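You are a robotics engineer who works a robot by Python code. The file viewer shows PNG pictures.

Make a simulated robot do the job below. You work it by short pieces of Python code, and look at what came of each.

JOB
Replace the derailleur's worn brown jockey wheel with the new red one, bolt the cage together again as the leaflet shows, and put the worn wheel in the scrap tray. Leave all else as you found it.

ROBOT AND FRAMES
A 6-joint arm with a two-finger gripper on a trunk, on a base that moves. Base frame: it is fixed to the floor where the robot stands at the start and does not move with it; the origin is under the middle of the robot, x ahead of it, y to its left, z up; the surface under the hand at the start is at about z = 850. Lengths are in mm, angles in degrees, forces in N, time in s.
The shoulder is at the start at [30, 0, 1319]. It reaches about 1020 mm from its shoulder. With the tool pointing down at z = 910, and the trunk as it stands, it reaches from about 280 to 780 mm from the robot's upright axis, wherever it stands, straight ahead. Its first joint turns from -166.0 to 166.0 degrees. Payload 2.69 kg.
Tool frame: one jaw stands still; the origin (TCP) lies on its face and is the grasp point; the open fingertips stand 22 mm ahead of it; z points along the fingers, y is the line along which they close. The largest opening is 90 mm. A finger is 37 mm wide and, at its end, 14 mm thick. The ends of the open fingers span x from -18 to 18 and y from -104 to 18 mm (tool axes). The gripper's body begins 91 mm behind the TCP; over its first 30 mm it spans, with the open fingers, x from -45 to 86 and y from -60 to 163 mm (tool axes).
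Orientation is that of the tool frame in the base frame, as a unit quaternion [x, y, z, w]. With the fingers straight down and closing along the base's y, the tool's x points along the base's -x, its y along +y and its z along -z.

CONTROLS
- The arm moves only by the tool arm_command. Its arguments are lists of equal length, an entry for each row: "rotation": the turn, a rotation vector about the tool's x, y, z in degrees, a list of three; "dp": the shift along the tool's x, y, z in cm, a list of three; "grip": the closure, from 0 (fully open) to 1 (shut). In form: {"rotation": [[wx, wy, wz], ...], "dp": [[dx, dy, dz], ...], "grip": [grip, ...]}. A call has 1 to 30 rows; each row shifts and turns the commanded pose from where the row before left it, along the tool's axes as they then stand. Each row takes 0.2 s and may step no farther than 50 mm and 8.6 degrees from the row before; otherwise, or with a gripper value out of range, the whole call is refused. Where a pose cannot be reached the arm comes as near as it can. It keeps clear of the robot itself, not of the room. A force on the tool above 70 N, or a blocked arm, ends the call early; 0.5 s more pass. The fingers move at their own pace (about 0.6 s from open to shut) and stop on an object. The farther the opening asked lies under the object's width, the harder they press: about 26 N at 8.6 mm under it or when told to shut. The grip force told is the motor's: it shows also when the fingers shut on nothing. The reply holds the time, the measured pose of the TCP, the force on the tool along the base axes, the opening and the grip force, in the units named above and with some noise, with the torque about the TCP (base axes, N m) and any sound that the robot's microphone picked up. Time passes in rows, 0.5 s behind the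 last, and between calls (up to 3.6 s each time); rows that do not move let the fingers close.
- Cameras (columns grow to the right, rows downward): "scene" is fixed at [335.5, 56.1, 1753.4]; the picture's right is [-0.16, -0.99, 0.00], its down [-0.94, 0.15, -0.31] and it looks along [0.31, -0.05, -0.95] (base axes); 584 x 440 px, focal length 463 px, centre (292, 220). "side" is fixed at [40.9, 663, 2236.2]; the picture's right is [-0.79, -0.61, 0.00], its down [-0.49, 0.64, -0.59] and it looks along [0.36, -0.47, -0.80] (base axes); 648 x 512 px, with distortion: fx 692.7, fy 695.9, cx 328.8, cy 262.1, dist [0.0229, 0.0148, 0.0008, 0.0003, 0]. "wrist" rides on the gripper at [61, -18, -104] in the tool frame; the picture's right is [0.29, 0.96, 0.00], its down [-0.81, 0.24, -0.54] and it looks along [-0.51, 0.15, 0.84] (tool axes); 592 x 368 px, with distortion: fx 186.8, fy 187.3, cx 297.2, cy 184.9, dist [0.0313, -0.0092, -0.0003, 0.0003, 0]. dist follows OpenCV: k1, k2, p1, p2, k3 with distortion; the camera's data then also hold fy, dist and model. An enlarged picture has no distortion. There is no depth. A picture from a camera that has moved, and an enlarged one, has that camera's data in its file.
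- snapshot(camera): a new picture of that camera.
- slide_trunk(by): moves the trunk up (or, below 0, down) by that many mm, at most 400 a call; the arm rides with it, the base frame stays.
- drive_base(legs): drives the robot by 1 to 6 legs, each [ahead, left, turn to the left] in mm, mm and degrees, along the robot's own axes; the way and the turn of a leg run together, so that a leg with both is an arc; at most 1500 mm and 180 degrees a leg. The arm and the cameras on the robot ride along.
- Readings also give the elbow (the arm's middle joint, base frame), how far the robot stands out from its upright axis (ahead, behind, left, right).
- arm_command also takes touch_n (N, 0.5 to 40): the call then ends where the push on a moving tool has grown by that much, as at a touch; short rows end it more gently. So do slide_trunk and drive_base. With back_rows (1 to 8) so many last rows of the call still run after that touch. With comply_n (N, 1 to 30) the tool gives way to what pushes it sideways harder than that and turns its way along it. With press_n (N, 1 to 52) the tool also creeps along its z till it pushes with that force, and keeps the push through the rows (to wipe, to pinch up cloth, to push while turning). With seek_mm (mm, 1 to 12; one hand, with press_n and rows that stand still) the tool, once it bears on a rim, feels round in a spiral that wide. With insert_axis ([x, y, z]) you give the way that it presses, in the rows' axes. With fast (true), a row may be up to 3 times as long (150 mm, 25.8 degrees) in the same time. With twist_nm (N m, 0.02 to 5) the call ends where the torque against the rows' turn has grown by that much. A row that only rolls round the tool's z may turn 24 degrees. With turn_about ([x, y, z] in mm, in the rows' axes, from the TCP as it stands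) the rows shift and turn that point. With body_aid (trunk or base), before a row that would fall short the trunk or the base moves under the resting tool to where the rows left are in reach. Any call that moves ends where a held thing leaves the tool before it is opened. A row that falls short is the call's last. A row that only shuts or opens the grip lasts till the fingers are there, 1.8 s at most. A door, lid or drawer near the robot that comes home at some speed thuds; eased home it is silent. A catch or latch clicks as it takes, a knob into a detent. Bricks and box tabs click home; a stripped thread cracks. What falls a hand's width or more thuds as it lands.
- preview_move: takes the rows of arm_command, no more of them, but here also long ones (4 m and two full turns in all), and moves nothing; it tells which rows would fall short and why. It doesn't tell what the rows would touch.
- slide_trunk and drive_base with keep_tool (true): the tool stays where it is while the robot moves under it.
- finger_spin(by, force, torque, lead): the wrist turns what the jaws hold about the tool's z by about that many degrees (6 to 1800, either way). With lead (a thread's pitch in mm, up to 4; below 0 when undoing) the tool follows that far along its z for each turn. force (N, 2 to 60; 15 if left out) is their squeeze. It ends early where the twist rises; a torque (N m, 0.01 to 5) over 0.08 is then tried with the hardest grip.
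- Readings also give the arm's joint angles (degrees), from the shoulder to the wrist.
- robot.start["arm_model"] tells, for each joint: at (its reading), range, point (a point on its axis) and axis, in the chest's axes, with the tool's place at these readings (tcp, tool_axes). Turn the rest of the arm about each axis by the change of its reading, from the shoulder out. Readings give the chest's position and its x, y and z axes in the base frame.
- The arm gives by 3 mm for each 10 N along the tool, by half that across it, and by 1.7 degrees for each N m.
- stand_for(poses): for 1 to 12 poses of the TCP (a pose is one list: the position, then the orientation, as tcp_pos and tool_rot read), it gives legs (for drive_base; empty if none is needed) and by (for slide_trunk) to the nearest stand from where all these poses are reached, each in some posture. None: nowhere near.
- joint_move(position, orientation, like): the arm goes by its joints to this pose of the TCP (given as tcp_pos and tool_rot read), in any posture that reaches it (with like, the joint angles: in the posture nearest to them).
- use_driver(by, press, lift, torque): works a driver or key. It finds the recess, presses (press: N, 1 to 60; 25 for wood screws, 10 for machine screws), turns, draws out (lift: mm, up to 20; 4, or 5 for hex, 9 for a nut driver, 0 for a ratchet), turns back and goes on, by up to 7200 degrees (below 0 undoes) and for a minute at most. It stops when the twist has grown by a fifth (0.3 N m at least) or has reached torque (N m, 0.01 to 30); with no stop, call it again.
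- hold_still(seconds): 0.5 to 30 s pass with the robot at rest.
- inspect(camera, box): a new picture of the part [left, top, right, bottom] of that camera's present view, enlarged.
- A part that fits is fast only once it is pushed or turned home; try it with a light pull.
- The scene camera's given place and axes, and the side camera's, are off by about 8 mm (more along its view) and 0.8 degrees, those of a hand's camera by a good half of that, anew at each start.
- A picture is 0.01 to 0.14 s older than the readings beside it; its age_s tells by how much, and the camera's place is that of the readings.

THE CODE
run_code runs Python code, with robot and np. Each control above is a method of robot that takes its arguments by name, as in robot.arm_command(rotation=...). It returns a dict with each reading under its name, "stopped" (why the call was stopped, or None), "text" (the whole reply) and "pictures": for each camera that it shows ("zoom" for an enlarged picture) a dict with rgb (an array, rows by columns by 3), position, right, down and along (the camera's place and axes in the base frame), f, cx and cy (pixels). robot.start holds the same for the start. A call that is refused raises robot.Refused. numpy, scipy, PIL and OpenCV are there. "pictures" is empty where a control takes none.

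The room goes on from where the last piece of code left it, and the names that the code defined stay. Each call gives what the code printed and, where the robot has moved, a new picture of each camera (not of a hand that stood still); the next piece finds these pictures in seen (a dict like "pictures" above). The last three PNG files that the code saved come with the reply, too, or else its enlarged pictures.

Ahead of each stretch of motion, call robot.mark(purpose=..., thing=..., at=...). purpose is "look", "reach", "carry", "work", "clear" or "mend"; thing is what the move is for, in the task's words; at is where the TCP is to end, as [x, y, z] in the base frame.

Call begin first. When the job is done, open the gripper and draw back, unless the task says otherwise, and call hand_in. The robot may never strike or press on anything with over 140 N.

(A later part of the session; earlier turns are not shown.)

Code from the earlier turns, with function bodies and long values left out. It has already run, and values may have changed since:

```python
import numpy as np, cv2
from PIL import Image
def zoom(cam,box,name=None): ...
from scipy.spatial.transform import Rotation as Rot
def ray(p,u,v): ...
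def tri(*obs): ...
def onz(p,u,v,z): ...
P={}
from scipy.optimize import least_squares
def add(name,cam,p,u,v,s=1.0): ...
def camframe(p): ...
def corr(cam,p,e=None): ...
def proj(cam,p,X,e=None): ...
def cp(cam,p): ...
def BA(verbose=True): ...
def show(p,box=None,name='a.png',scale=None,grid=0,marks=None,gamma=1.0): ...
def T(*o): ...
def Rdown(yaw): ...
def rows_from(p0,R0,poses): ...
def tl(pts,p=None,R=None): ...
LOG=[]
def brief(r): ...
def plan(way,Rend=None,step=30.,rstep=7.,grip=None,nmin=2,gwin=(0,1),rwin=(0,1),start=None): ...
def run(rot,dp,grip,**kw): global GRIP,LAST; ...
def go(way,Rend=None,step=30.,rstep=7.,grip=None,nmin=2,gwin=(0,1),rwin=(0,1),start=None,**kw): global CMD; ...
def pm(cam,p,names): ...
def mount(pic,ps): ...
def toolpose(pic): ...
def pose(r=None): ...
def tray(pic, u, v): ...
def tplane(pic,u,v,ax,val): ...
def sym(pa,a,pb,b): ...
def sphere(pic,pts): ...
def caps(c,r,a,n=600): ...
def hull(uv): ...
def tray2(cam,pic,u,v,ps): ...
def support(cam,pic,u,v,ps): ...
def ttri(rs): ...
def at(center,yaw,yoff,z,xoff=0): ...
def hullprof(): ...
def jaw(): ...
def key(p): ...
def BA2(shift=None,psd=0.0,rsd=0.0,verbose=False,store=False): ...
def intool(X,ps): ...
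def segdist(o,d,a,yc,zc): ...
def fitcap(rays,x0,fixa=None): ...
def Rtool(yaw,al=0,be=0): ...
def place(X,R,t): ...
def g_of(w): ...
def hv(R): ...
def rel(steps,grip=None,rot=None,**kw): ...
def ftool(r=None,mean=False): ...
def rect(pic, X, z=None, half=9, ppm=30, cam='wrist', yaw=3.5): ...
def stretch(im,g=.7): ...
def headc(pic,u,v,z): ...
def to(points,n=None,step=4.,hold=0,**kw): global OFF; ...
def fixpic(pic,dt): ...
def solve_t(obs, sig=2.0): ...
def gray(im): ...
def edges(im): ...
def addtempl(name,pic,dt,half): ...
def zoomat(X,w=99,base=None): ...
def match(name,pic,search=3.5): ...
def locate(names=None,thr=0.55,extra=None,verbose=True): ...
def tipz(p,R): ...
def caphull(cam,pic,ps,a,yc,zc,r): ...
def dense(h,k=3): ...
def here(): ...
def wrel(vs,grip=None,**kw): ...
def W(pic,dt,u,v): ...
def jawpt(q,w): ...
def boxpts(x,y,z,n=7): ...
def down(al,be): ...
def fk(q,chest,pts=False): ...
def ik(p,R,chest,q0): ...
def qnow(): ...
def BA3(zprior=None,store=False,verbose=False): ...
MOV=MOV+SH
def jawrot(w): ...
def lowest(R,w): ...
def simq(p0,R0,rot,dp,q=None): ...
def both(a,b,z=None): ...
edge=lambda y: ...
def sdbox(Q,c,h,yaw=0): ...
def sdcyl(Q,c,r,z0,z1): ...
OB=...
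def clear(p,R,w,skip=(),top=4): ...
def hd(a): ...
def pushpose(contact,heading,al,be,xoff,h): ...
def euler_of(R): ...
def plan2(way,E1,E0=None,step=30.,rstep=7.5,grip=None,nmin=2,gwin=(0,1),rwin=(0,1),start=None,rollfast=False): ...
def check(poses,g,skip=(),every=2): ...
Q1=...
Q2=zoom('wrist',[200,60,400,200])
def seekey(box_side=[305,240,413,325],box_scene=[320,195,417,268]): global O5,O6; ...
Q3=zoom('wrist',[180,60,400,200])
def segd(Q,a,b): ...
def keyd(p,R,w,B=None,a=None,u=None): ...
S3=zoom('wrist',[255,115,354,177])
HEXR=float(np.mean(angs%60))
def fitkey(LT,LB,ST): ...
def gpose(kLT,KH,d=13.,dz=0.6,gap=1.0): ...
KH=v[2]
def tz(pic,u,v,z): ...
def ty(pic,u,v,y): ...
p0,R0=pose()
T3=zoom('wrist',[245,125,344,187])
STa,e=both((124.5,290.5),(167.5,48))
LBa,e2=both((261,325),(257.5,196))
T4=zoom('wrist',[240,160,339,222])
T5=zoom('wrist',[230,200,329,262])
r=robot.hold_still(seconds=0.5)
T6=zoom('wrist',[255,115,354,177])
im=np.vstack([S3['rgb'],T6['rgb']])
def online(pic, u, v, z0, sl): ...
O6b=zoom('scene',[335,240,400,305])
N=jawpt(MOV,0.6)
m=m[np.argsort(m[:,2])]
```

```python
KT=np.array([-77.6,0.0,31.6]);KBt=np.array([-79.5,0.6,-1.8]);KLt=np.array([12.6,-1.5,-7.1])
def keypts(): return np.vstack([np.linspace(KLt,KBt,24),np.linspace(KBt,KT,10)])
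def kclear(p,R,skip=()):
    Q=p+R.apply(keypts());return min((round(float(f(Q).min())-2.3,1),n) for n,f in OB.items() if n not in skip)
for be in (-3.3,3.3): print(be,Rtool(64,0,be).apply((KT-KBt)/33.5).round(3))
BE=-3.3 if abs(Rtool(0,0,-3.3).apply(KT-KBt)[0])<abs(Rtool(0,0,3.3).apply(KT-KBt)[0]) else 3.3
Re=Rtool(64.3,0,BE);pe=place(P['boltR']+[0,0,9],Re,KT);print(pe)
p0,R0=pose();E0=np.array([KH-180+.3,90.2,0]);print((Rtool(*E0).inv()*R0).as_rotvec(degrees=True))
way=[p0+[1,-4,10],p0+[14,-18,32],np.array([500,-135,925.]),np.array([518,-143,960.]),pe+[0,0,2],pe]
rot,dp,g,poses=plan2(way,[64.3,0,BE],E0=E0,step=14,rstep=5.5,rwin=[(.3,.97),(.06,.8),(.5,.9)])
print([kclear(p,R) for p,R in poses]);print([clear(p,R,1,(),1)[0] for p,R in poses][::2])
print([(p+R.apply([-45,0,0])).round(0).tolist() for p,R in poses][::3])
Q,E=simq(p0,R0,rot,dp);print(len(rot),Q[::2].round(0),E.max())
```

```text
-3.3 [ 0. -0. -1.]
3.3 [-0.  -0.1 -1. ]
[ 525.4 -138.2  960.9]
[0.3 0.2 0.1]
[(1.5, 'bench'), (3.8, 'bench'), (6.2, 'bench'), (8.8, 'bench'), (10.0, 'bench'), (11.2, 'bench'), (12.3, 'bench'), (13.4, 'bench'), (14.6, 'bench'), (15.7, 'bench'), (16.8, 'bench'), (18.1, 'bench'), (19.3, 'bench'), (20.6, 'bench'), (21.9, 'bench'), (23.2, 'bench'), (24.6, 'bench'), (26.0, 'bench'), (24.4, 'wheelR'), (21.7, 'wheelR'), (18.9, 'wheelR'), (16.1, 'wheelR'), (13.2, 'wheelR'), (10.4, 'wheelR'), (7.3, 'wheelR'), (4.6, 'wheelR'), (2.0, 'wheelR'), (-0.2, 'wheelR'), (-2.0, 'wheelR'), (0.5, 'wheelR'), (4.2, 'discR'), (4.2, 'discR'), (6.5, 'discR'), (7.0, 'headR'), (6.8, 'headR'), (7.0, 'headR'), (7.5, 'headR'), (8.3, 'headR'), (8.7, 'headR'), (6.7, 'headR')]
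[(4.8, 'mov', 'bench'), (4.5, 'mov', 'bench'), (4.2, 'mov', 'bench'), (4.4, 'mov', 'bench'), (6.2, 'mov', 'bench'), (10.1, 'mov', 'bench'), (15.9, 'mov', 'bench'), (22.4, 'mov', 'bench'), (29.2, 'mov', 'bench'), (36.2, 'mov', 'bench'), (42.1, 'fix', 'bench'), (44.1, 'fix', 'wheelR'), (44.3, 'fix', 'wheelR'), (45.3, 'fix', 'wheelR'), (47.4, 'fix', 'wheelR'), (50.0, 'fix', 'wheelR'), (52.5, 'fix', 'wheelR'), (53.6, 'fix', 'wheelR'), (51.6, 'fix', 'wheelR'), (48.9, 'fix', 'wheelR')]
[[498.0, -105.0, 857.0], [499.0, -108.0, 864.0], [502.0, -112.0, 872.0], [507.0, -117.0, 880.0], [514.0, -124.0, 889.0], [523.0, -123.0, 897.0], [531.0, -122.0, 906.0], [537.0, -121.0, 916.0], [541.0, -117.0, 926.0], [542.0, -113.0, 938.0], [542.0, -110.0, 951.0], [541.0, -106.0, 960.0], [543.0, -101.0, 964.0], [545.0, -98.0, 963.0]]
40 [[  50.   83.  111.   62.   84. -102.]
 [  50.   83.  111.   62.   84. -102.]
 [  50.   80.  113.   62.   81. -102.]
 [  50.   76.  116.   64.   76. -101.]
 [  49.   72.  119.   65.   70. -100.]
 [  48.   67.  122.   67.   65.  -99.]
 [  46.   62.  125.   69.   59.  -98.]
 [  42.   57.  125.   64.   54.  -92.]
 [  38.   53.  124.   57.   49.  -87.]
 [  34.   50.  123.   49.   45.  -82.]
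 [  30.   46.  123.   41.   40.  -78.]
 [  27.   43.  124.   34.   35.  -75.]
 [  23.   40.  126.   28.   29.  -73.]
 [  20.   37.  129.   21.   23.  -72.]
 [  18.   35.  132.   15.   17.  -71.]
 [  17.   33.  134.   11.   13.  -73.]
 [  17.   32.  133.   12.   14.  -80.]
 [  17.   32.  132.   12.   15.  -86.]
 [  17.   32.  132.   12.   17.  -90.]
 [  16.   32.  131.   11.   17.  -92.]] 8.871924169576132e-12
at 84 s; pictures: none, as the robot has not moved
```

```python
pe=place(P['boltR']+[0,0,10],Re,KT)
way=[p0+[1,-4,10],p0+[16,-20,32],np.array([500,-145,930.]),np.array([515,-158,968.]),pe+[-1,-5,6],pe]
rot,dp,g,poses=plan2(way,[64.3,0,BE],E0=E0,step=14,rstep=5.5,rwin=[(.33,.95),(.06,.75),(.5,.9)])
print([kclear(p,R) for p,R in poses]);print(min(clear(p,R,1,(),1)[0] for p,R in poses))
n1=20;print(len(rot),poses[n1-1][0],euler_of(poses[n1-1][1]))
assert min(kclear(p,R,('bench',))[0] for p,R in poses)>6
robot.mark(purpose='carry',thing='hex key',at=pe.tolist())
r=run(rot[:n1],dp[:n1],g[:n1])
T7=zoom('wrist',[240,160,339,222]);T8=zoom('wrist',[215,200,347,282])
show({'rgb':np.vstack([T4['rgb'],T7['rgb']])},None,'a.png',scale=1,grid=20,gamma=.5);show(T8,None,'b.png',scale=2,grid=20,gamma=.6)
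```

```text
[(1.7, 'bench'), (4.2, 'bench'), (6.8, 'bench'), (9.4, 'bench'), (11.1, 'bench'), (12.3, 'bench'), (13.5, 'bench'), (14.6, 'bench'), (15.7, 'bench'), (16.8, 'bench'), (18.0, 'bench'), (19.3, 'bench'), (20.7, 'bench'), (22.1, 'bench'), (23.5, 'bench'), (25.1, 'bench'), (26.6, 'bench'), (28.3, 'bench'), (30.1, 'bench'), (32.1, 'bench'), (31.7, 'wheelR'), (29.8, 'wheelR'), (27.9, 'wheelR'), (26.0, 'wheelR'), (24.0, 'wheelR'), (21.9, 'wheelR'), (20.3, 'wheelR'), (19.4, 'wheelR'), (19.3, 'wheelR'), (20.5, 'wheelR'), (21.9, 'wheelR'), (23.2, 'wheelR'), (24.5, 'wheelR'), (25.2, 'wheelR'), (24.7, 'discR'), (22.6, 'discR'), (20.0, 'headR'), (16.4, 'headR'), (14.3, 'headR'), (13.7, 'headR'), (12.5, 'headR'), (10.1, 'headR'), (7.7, 'headR')]
(3.9, 'mov', 'bench')
43 [ 489.3 -131.3  911.4] [-3.6 38.3 -0. ]
t 88.5 tcp [489.6, -133.9, 912.6] yaw -3.7 lean [2.57, 35.53] F [-0.4, -0.9, 0.5] M [0.01, 0.03, 0.01] w 0.0 gf 21.1 j7 -81.1 stop: None
    ["joints allow a turn about the tool's z of: [250.0, -90.0]"]
at 88 s; pictures: scene, wrist, side, a.png, b.png
```

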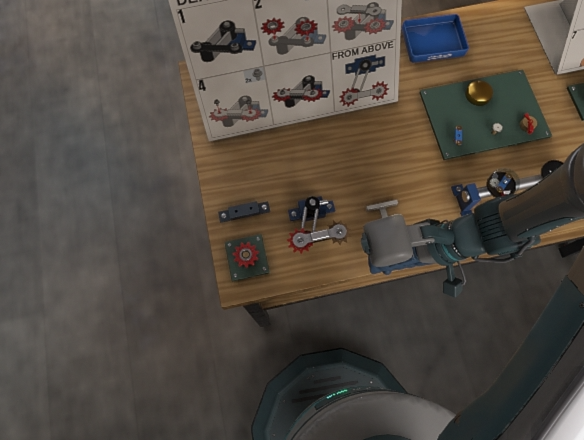

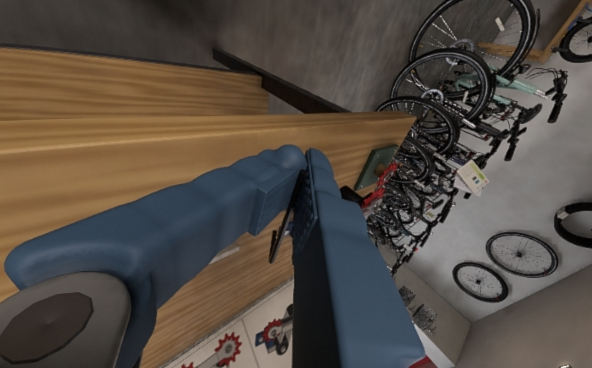

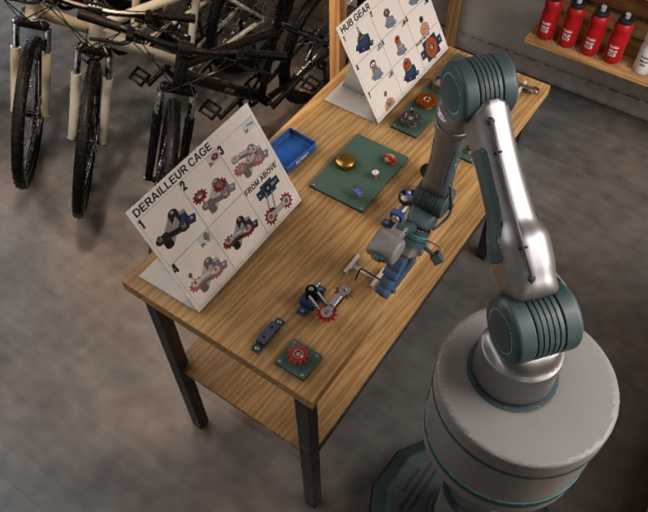

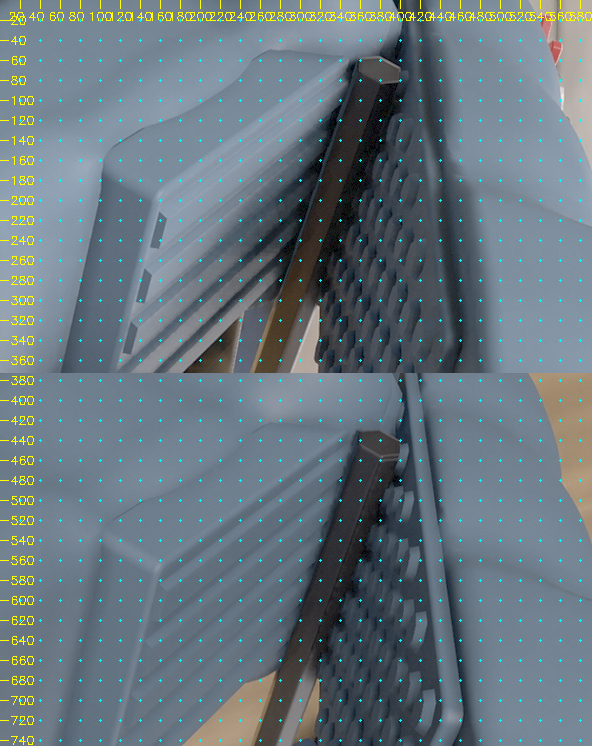

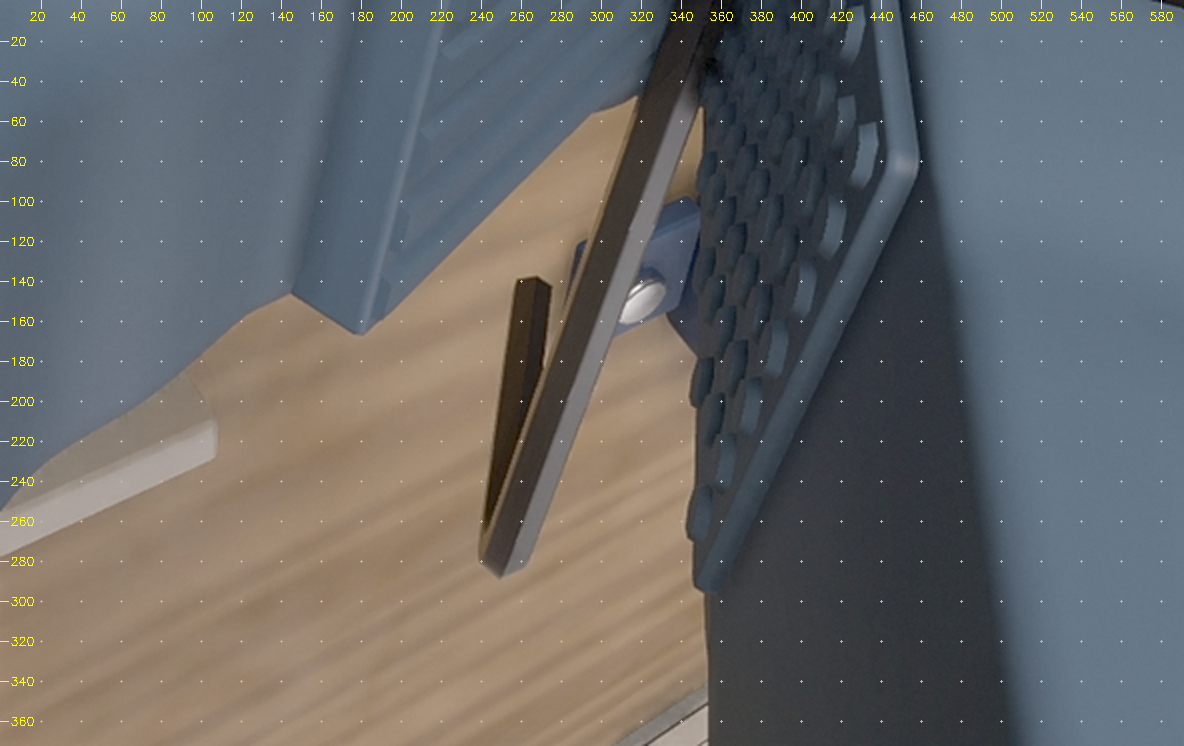

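```python
p0,R0=pose()
print(tz(T8,266,141,31.6),tz(T8,252,272,1.0))
U5=zoom('side',[335,245,416,309]);show(U5,None,'a.png',scale=2,grid=20,gamma=.7,marks=[(proj('side',U5,p0+R0.apply(keypts())),(0,255,0))])
show(T8,None,'b.png',scale=2,grid=20,gamma=.6,marks=[(proj('wrist',T8,p0+R0.apply(keypts())),(0,255,0))])
```

```text
[-77.2  -1.   31.6] [-79.5  -0.    1. ]
at 88 s; pictures: a.png, b.png
```

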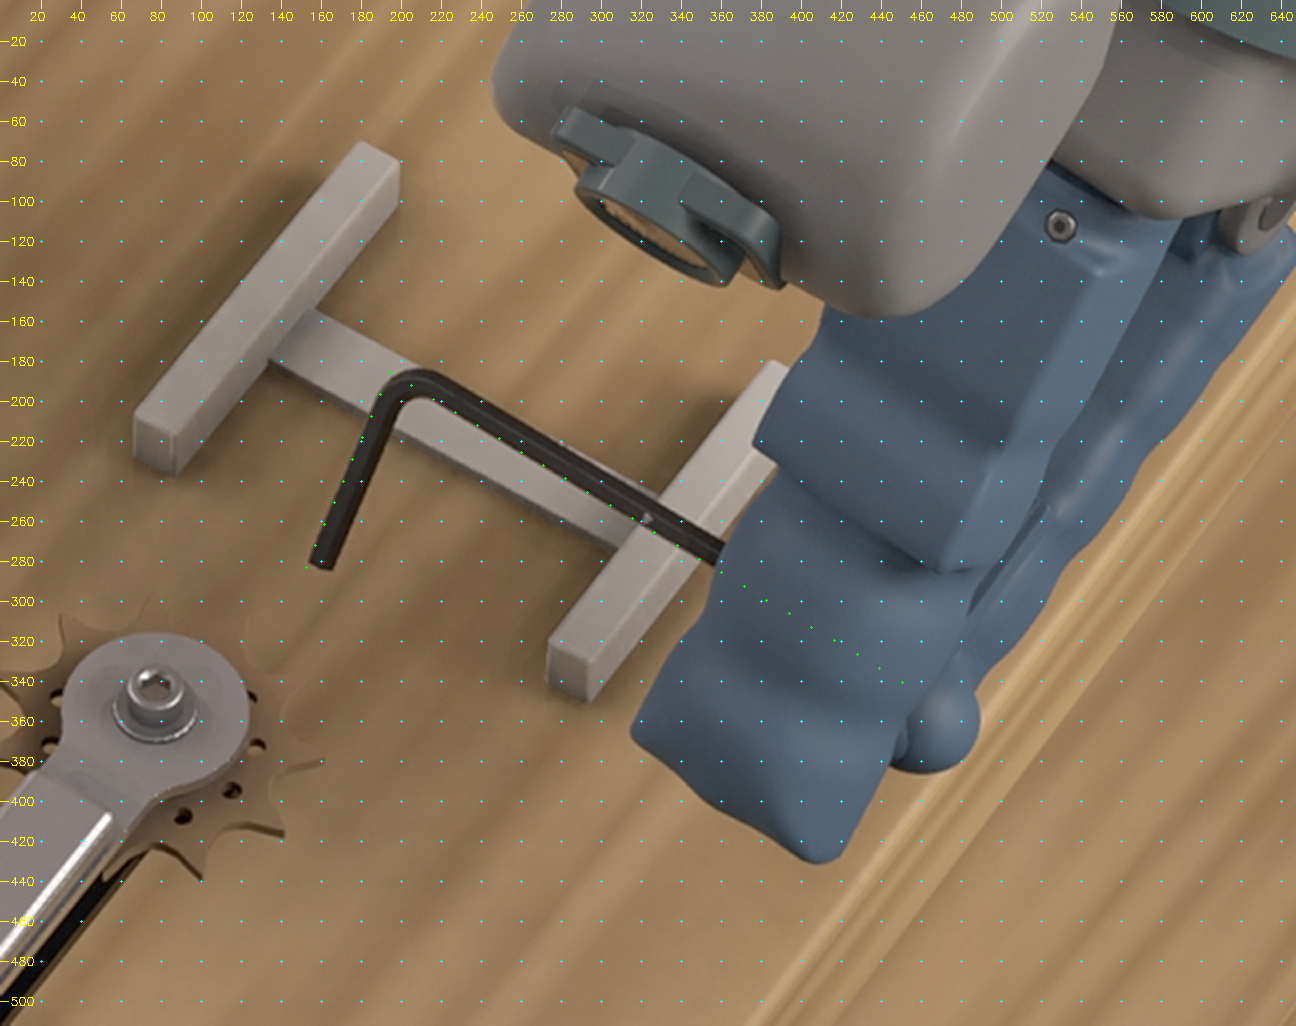

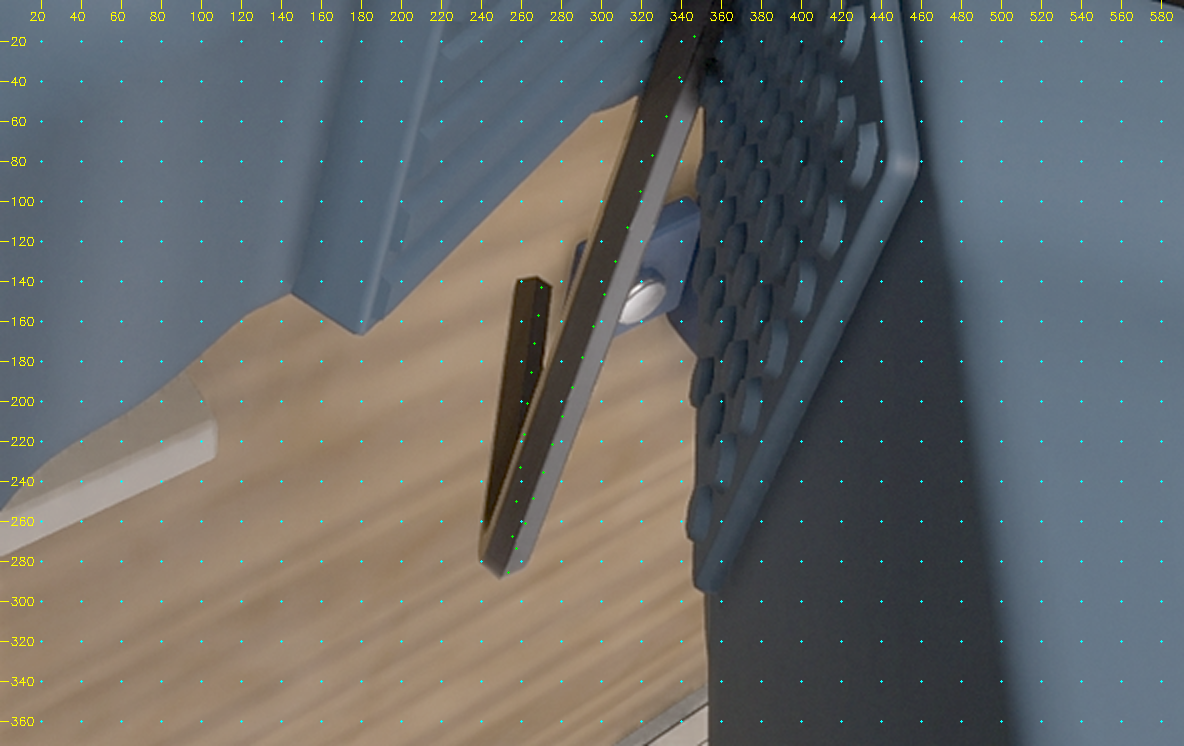

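```python
KT=np.array([-77.3,-1.0,31.6]);KBt=np.array([-79.5,0.05,-1.8])
def keyR(head):
    # tool orientation that puts the short arm upright and the long arm at this heading
    u=(KT-KBt)/np.linalg.norm(KT-KBt);a=KLt-KBt;a=a-u*(a@u);a/=np.linalg.norm(a)
    A=np.column_stack([a,np.cross(u,a),u]);d=np.array([0,0,-1.]);h=hd(head)
    return Rot.from_matrix(np.column_stack([h,np.cross(d,h),d])@A.T)
Re=keyR(HEXR+240);Ee=euler_of(Re);print(Ee)
pe=place(P['boltR']+[0,0,8],Re,KT)
way=[np.array([503,-149,939.]),np.array([515,-158,968.]),pe+[-1,-5,7],pe]
rot,dp,g,poses=plan2(way,Ee,step=14,rstep=6,rwin=[(0,.88),(0,.55),(.1,.8)])
print([kclear(p,R)[0] for p,R in poses]);check(poses,g)
assert min(kclear(p,R)[0] for p,R in poses)>5
robot.mark(purpose='carry',thing='hex key',at=pe.tolist())
r=run(rot,dp,g)
def boltviews(X,names=('a.png','b.png','c.png'),marks=True):
    global V1,V5,V6
    p,R=pose();K=p+R.apply(keypts())
    V1=zoomat(X+[0,0,4]);out=[V1]
    for cam,W,H in (('side',648,512),('scene',584,440)):
        s=robot.snapshot(camera=cam)['pictures'][cam];u,v=proj(cam,s,X+[0,0,8]);w=60;h=w*H/W
        out.append(zoom(cam,[int(u-w/2),int(v-h/2),int(u-w/2)+w,int(v-h/2)+int(round(h))]))
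    V5,V6=out[1:]
    for cam,pic,n in zip(('wrist','side','scene'),out,names):
        show(pic,None,n,scale=2,grid=20,gamma=.65,marks=[(proj(cam,pic,K[-10:]),(0,255,0)),(proj(cam,pic,X),(255,0,0))] if marks else None)
boltviews(P['boltR'])
```

```text
[63.4  1.8 -3.8]
[33.2, 31.8, 30.2, 28.5, 26.5, 24.5, 22.6, 20.8, 19.4, 19.2, 20.9, 23.1, 25.0, 25.9, 23.6, 19.6, 14.9, 12.9, 11.4, 8.5, 5.7]
rows 21 clear (45.7, 'fix', 'bench', 0) ik err 0.0 end q [ 16.7  32.5 130.1  12.6  19.1 -92. ] min|j6| 17.0 max dq [1.6 1.8 1.8 4.1 3.5 4.6]
t 93.2 tcp [522.9, -136.2, 958.5] yaw 63.2 lean [0.15, 4.13] F [-0.5, -0.5, -0.6] M [0.0, 0.01, -0.01] w 0.0 gf 20.7 j7 -92.2 stop: None
    ["joints allow a turn about the tool's z of: [260.0, -80.0]"]
at 93 s; pictures: scene, wrist, side, a.png, b.png, c.png
```

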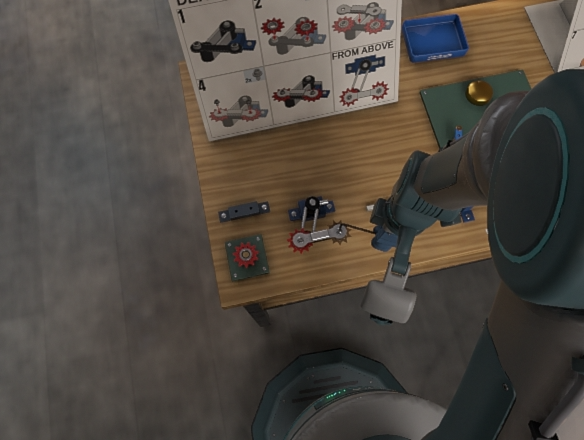

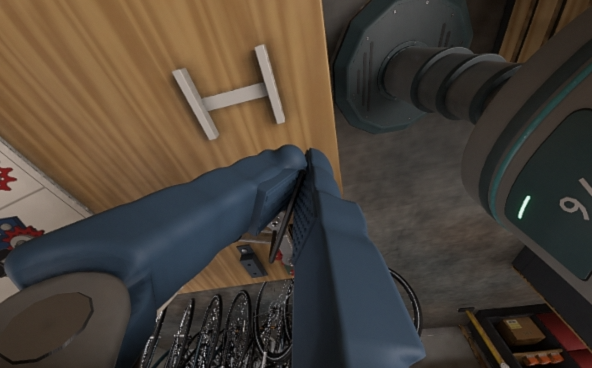

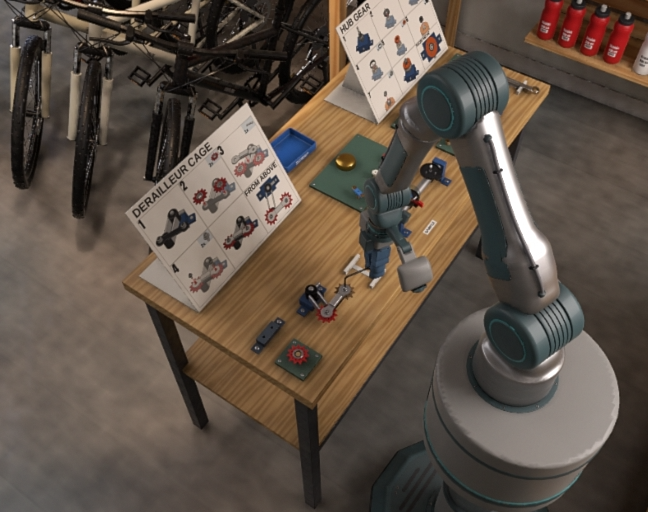

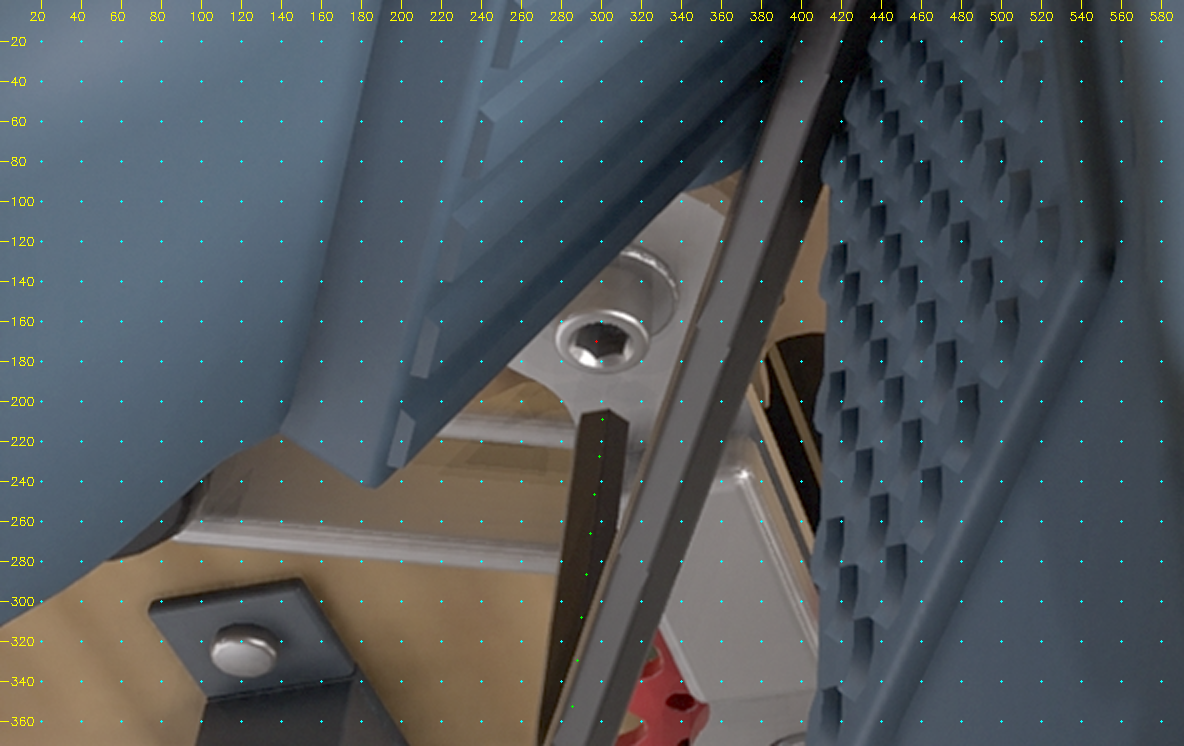

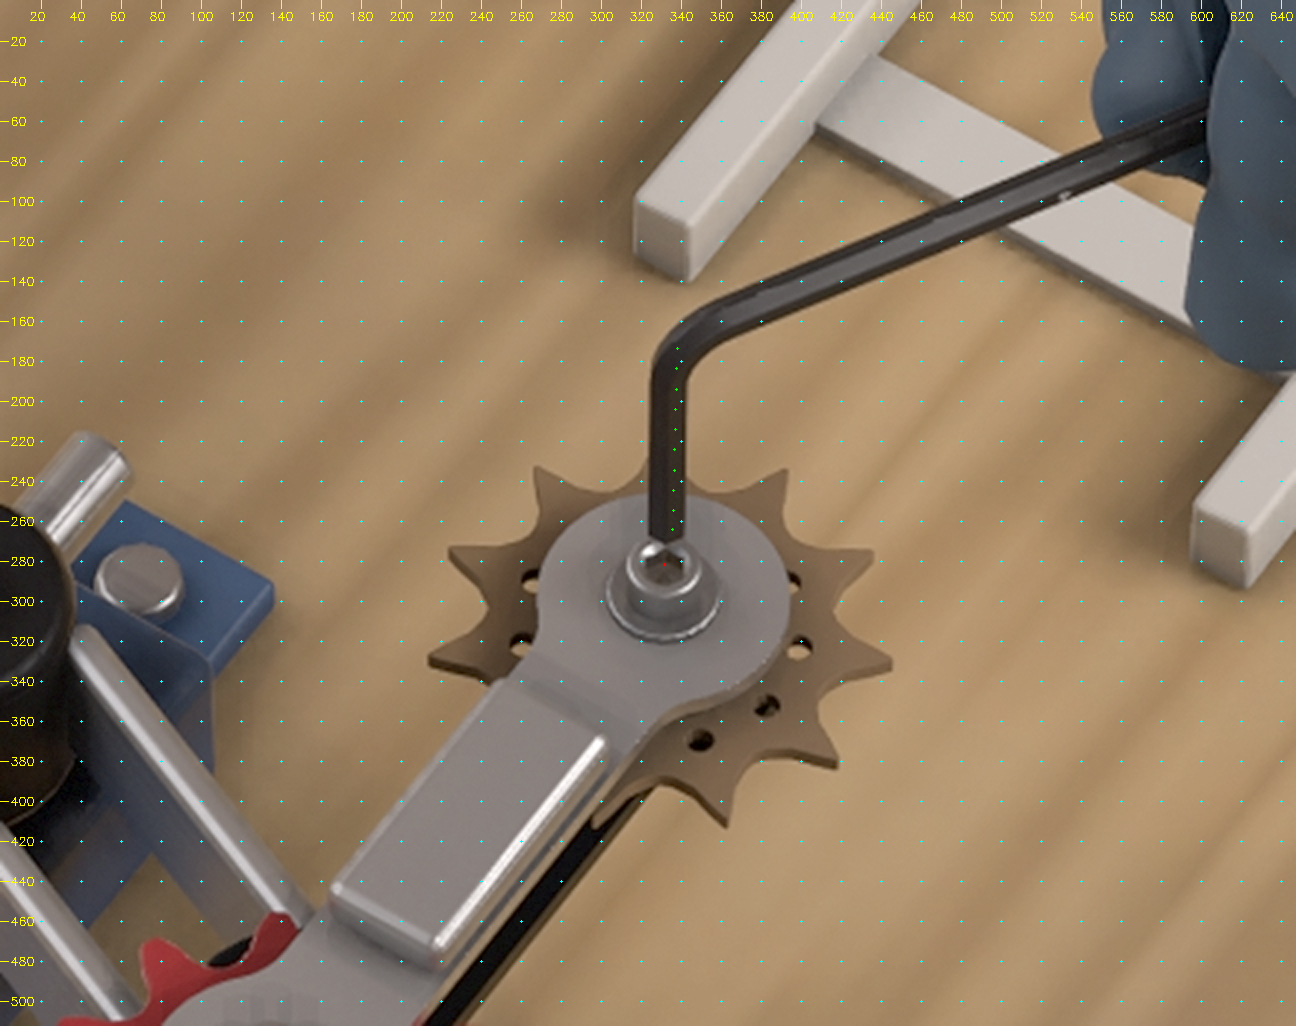

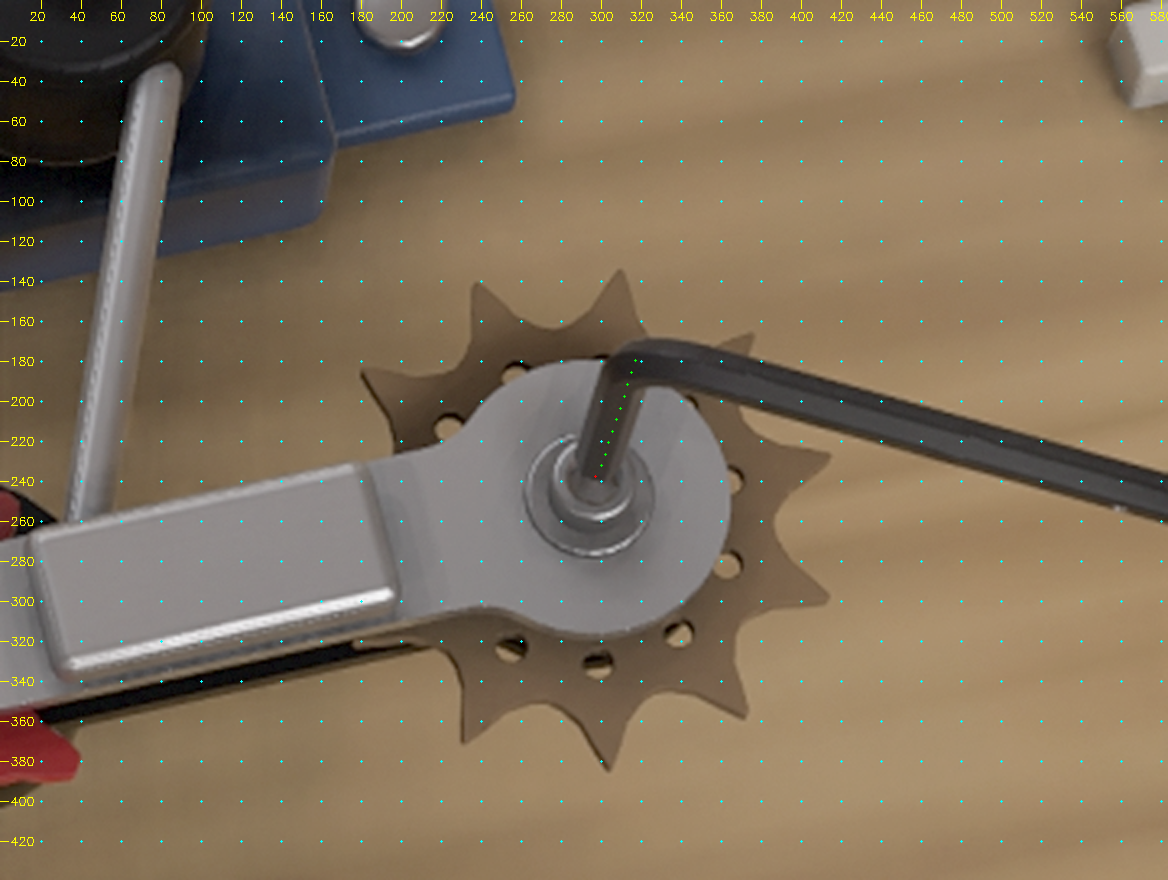

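```python
def offset(X,obs):
    # obs: (cam,pic,uv of target X,uv of the moving point, weight); gives moving point minus X
    def f(d): return np.concatenate([w*((proj(c,p,X+d)-proj(c,p,X))-(np.array(b,float)-a)) for c,p,a,b,w in obs])
    s=least_squares(f,np.zeros(3));return s.x,s.fun.round(1)
d,e=offset(P['boltR'],[('wrist',V1,(300.5,170),(301,209),1),('side',V5,(331,281.5),(332.5,264),1),('scene',V6,(296,239),(299,230),.7)])
print(d.round(2),e)
p0,R0=pose();print('nominal',(p0+R0.apply(KT)-P['boltR']).round(2))
show(V6,[250,190,350,290],'a.png',scale=8,grid=10,gamma=.6);show(V5,[280,230,380,330],'b.png',scale=8,grid=10,gamma=.6);show(V1,[250,130,350,230],'c.png',scale=8,grid=10,gamma=.6)
```

```text
[-0.7  0.5  8. ] [-0.1 -0.1  0.1 -0.6 -0.7  0.6]
nominal [-1.2  0.4  8.1]
at 93 s; pictures: a.png, b.png, c.png
```

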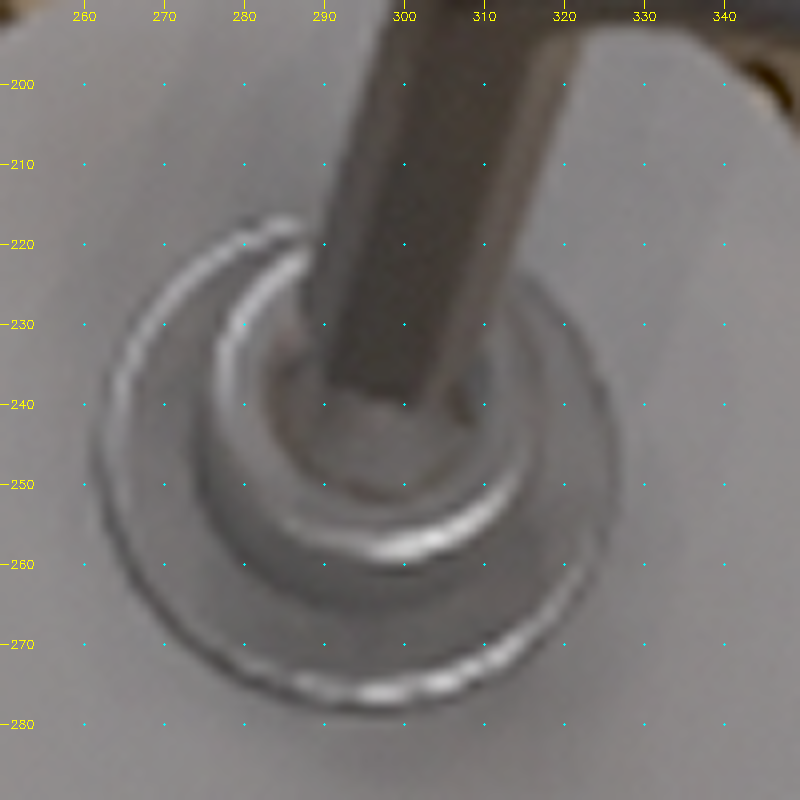

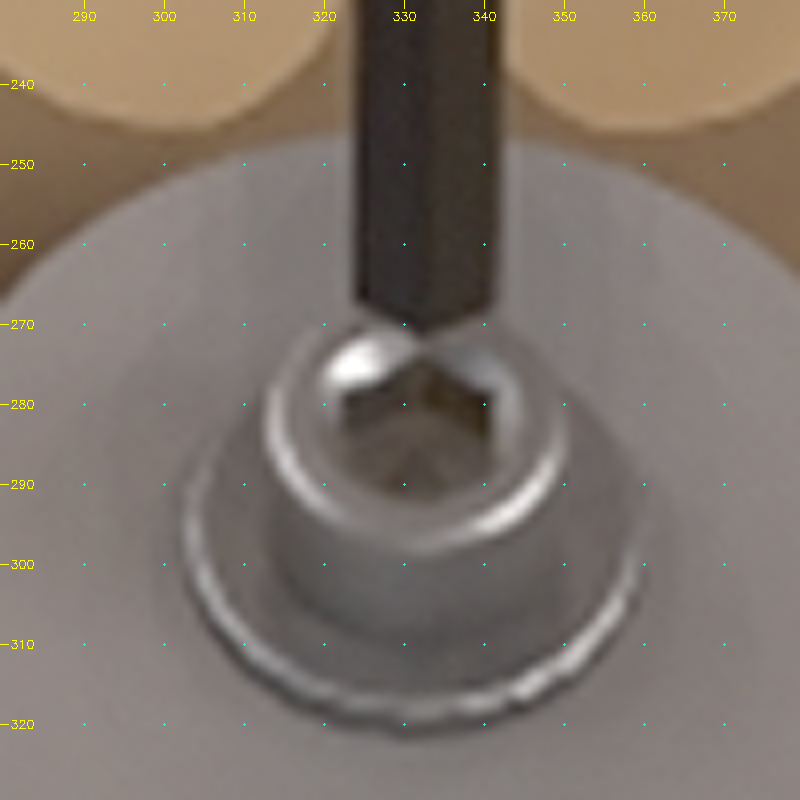

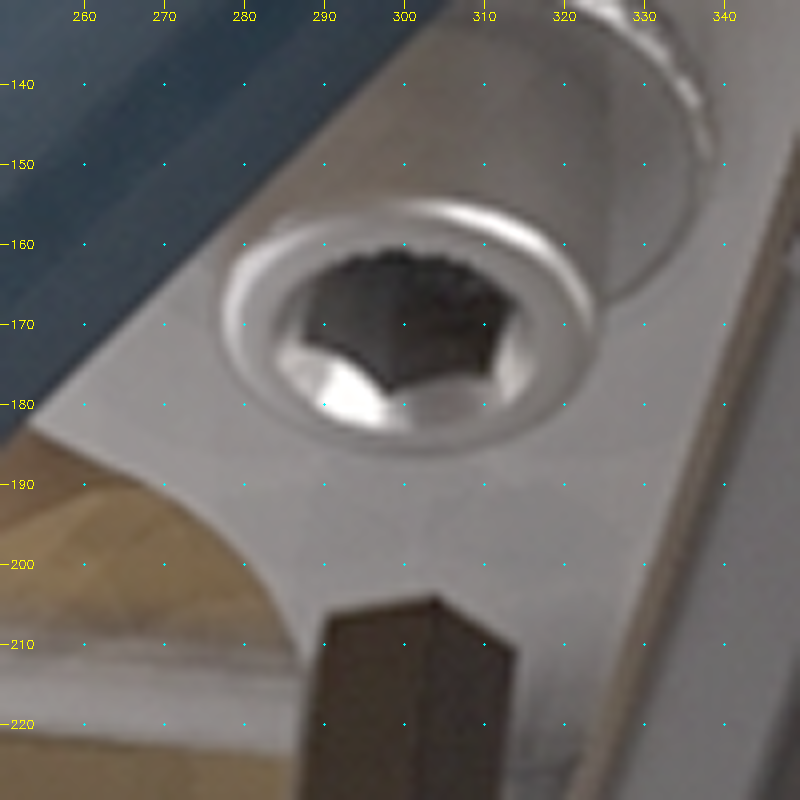

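```python
d,e=offset(P['boltR'],[('wrist',V1,(300.3,171.5),(300.3,212.5),1),('side',V5,(331.5,282),(332.5,263.5),1),('scene',V6,(297,238),(298,229.5),1)])
print(d.round(2),e)
mv=-d+[0,0,0.8]
robot.mark(purpose='work',thing='right cage bolt',at=(p0+mv).tolist())
r=wrel([[mv[0]*.6,mv[1]*.6,mv[2]*.35],[mv[0]*.4,mv[1]*.4,mv[2]*.35],[0,0,mv[2]*.2],[0,0,mv[2]*.1],[0,0,0],[0,0,0]])
def closeviews(X,half=50,sc=5):
    global V1,V5,V6
    V1=zoomat(X);out=[V1]
    for cam,W,H in (('side',648,512),('scene',584,440)):
        s=robot.snapshot(camera=cam)['pictures'][cam];u,v=proj(cam,s,X);w=60;h=w*H/W
        out.append(zoom(cam,[int(u-w/2),int(v-h/2),int(u-w/2)+w,int(v-h/2)+int(round(h))]))
    V5,V6=out[1:];ims=[]
    for cam,pic in zip(('wrist','side','scene'),out):
        u,v=np.round(proj(cam,pic,X)).astype(int)
        show(pic,[u-half,v-half,u+half,v+half],'tmp.png',scale=sc,grid=10,gamma=.6);ims.append(np.array(Image.open('tmp.png')))
    import os;os.remove('tmp.png')
    Image.fromarray(np.hstack(ims)).save('a.png')
closeviews(P['boltR'])
p0,R0=pose();print('nominal',(p0+R0.apply(KT)-P['boltR']).round(2))
```

```text
[-0.6  0.7  8.2] [ 0.2  0.  -0.1  0.1  0.1 -0.2]
t 94.5 tcp [523.5, -137.8, 951.9] yaw 63.3 lean [0.25, 4.19] F [-0.1, 0.4, 0.0] M [-0.03, -0.03, 0.02] w 0.0 gf 20.6 j7 -92.9 stop: None
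    ['mean force: [0.13, 0.36, -0.1]', "joints allow a turn about the tool's z of: [260.0, -80.0]"]
nominal [-0.3  0.2  0.5]
at 95 s; pictures: scene, wrist, side, a.png
```

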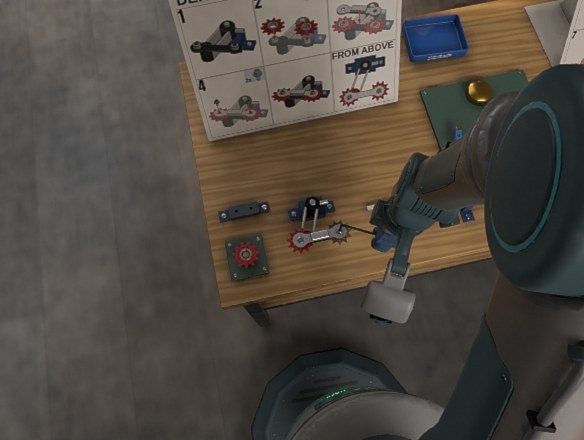

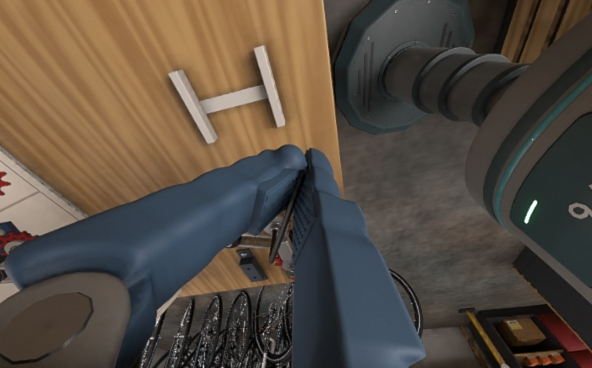

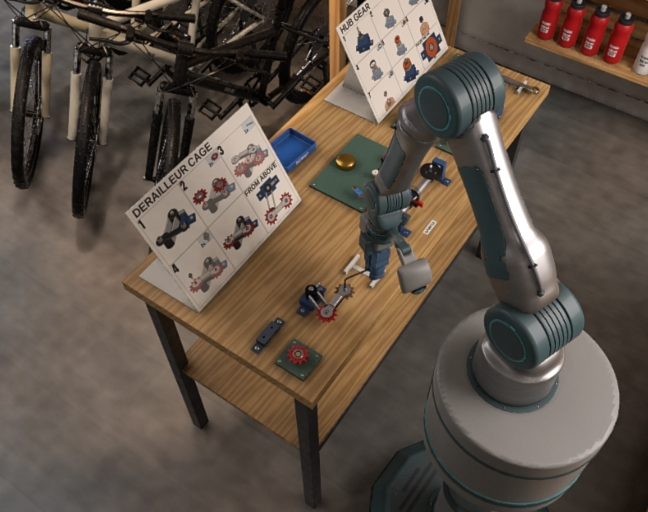

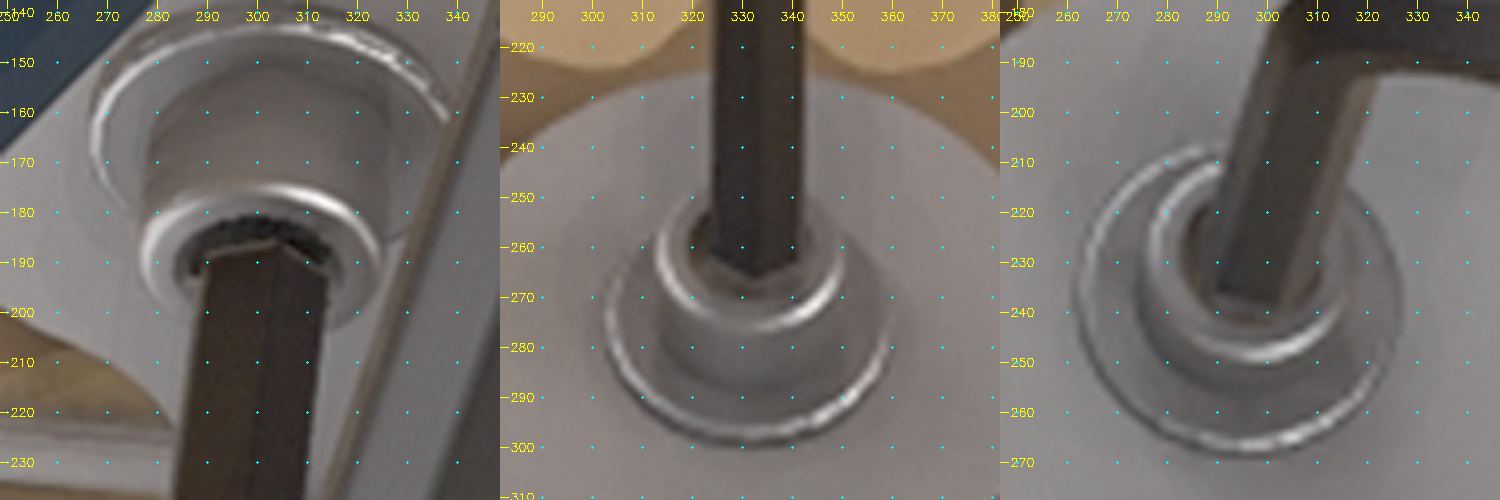

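```python
d,e=offset(P['boltR'],[('wrist',V1,(300.5,191),(300.3,194),1),('side',V5,(331.5,260),(332.7,258.2),1),('scene',V6,(296.5,228.5),(298,228.5),1)])
print(d.round(2),e)
r=wrel([[-d[0]*.8,-d[1]*.8,-0.7],[0,0,-1.0],[0,0,-1.0],[0,0,-0.9],[0,0,0],[0,0,0],[0,0,0]])
closeviews(P['boltR'])
p0,R0=pose();print('nominal',(p0+R0.apply(KT)-P['boltR']).round(2))
T9=zoom('wrist',[215,200,347,282]);show({'rgb':np.hstack([T8['rgb'][:,180:400],T9['rgb'][:,180:400]])},None,'b.png',scale=2,grid=20,gamma=.6)
```

```text
[-0.2 -0.2  0.7] [ 0.5 -0.2 -0.1 -0.3 -0.2 -0.4]
t 96.0 tcp [523.3, -138.1, 947.7] yaw 63.3 lean [0.25, 4.19] F [-0.4, 0.9, 0.0] M [0.03, 0.01, -0.01] w 0.0 gf 20.2 j7 -93.7 stop: None
    ['mean force: [0.52, 0.41, 0.07]', "joints allow a turn about the tool's z of: [260.0, -80.0]"]
nominal [-0.8 -1.4 -5.1]
at 96 s; pictures: scene, wrist, side, a.png, b.png
```

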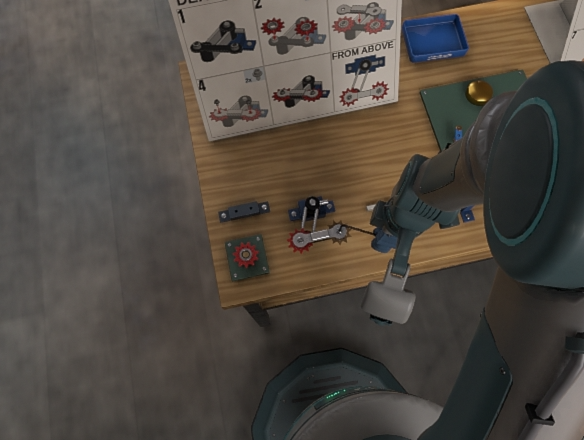

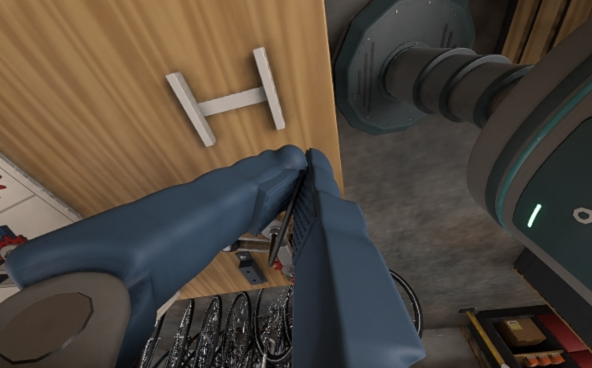

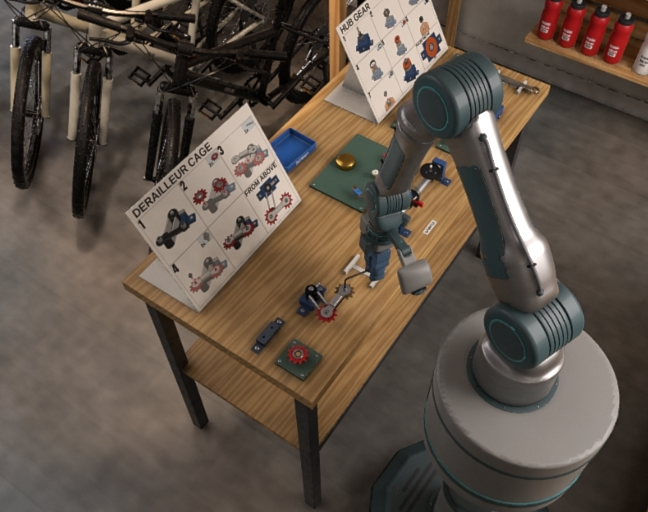

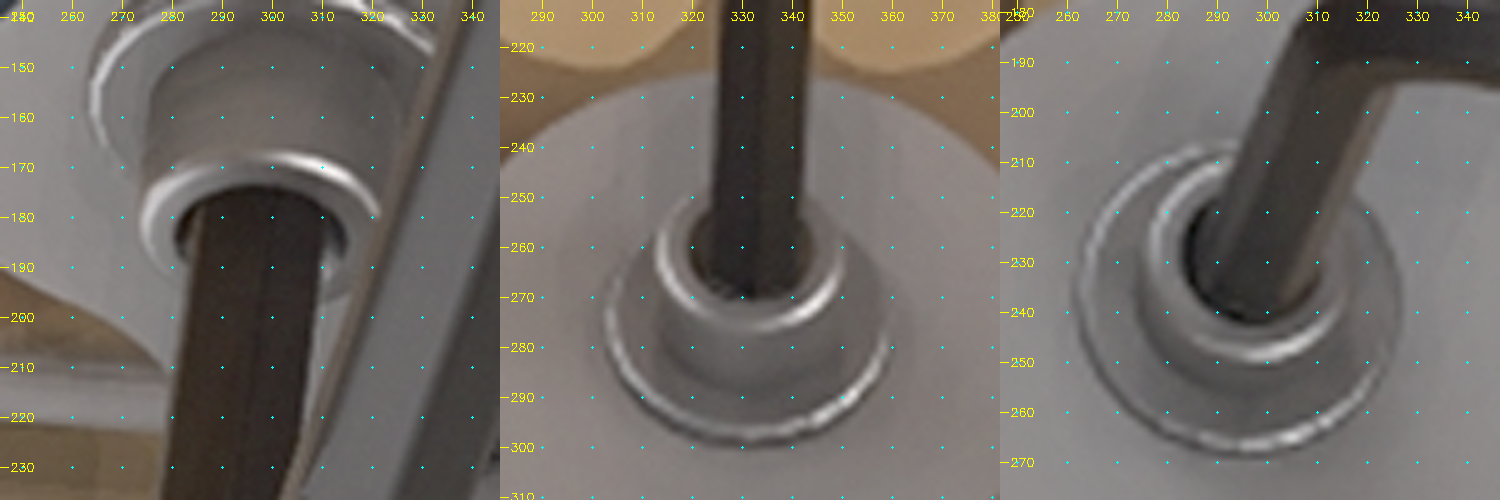

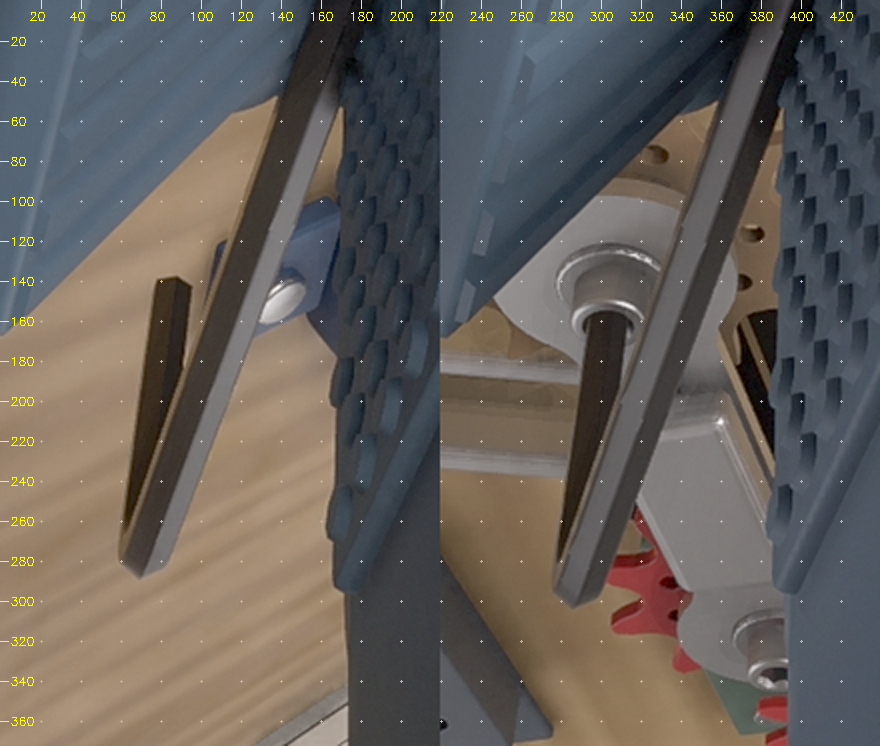

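```python
T10=zoom('wrist',[240,160,339,222])
show({'rgb':np.hstack([T7['rgb'][:,240:460],T10['rgb'][:,240:460]])},None,'a.png',scale=2,grid=20,gamma=.5)
show(V5,None,'b.png',scale=2,grid=20,gamma=.65)
show(V6,None,'c.png',scale=2,grid=20,gamma=.65)
print(LOG[-2]['tcp_pos'],LOG[-1]['tcp_pos'],LOG[-2]['chest position'],LOG[-1]['chest position'])
```

```text
[523.5, -137.8, 951.9] [523.3, -138.1, 947.7] [112.6, -40.7, 1219.2] [112.7, -40.6, 1219.1]
at 96 s; pictures: a.png, b.png, c.png
```

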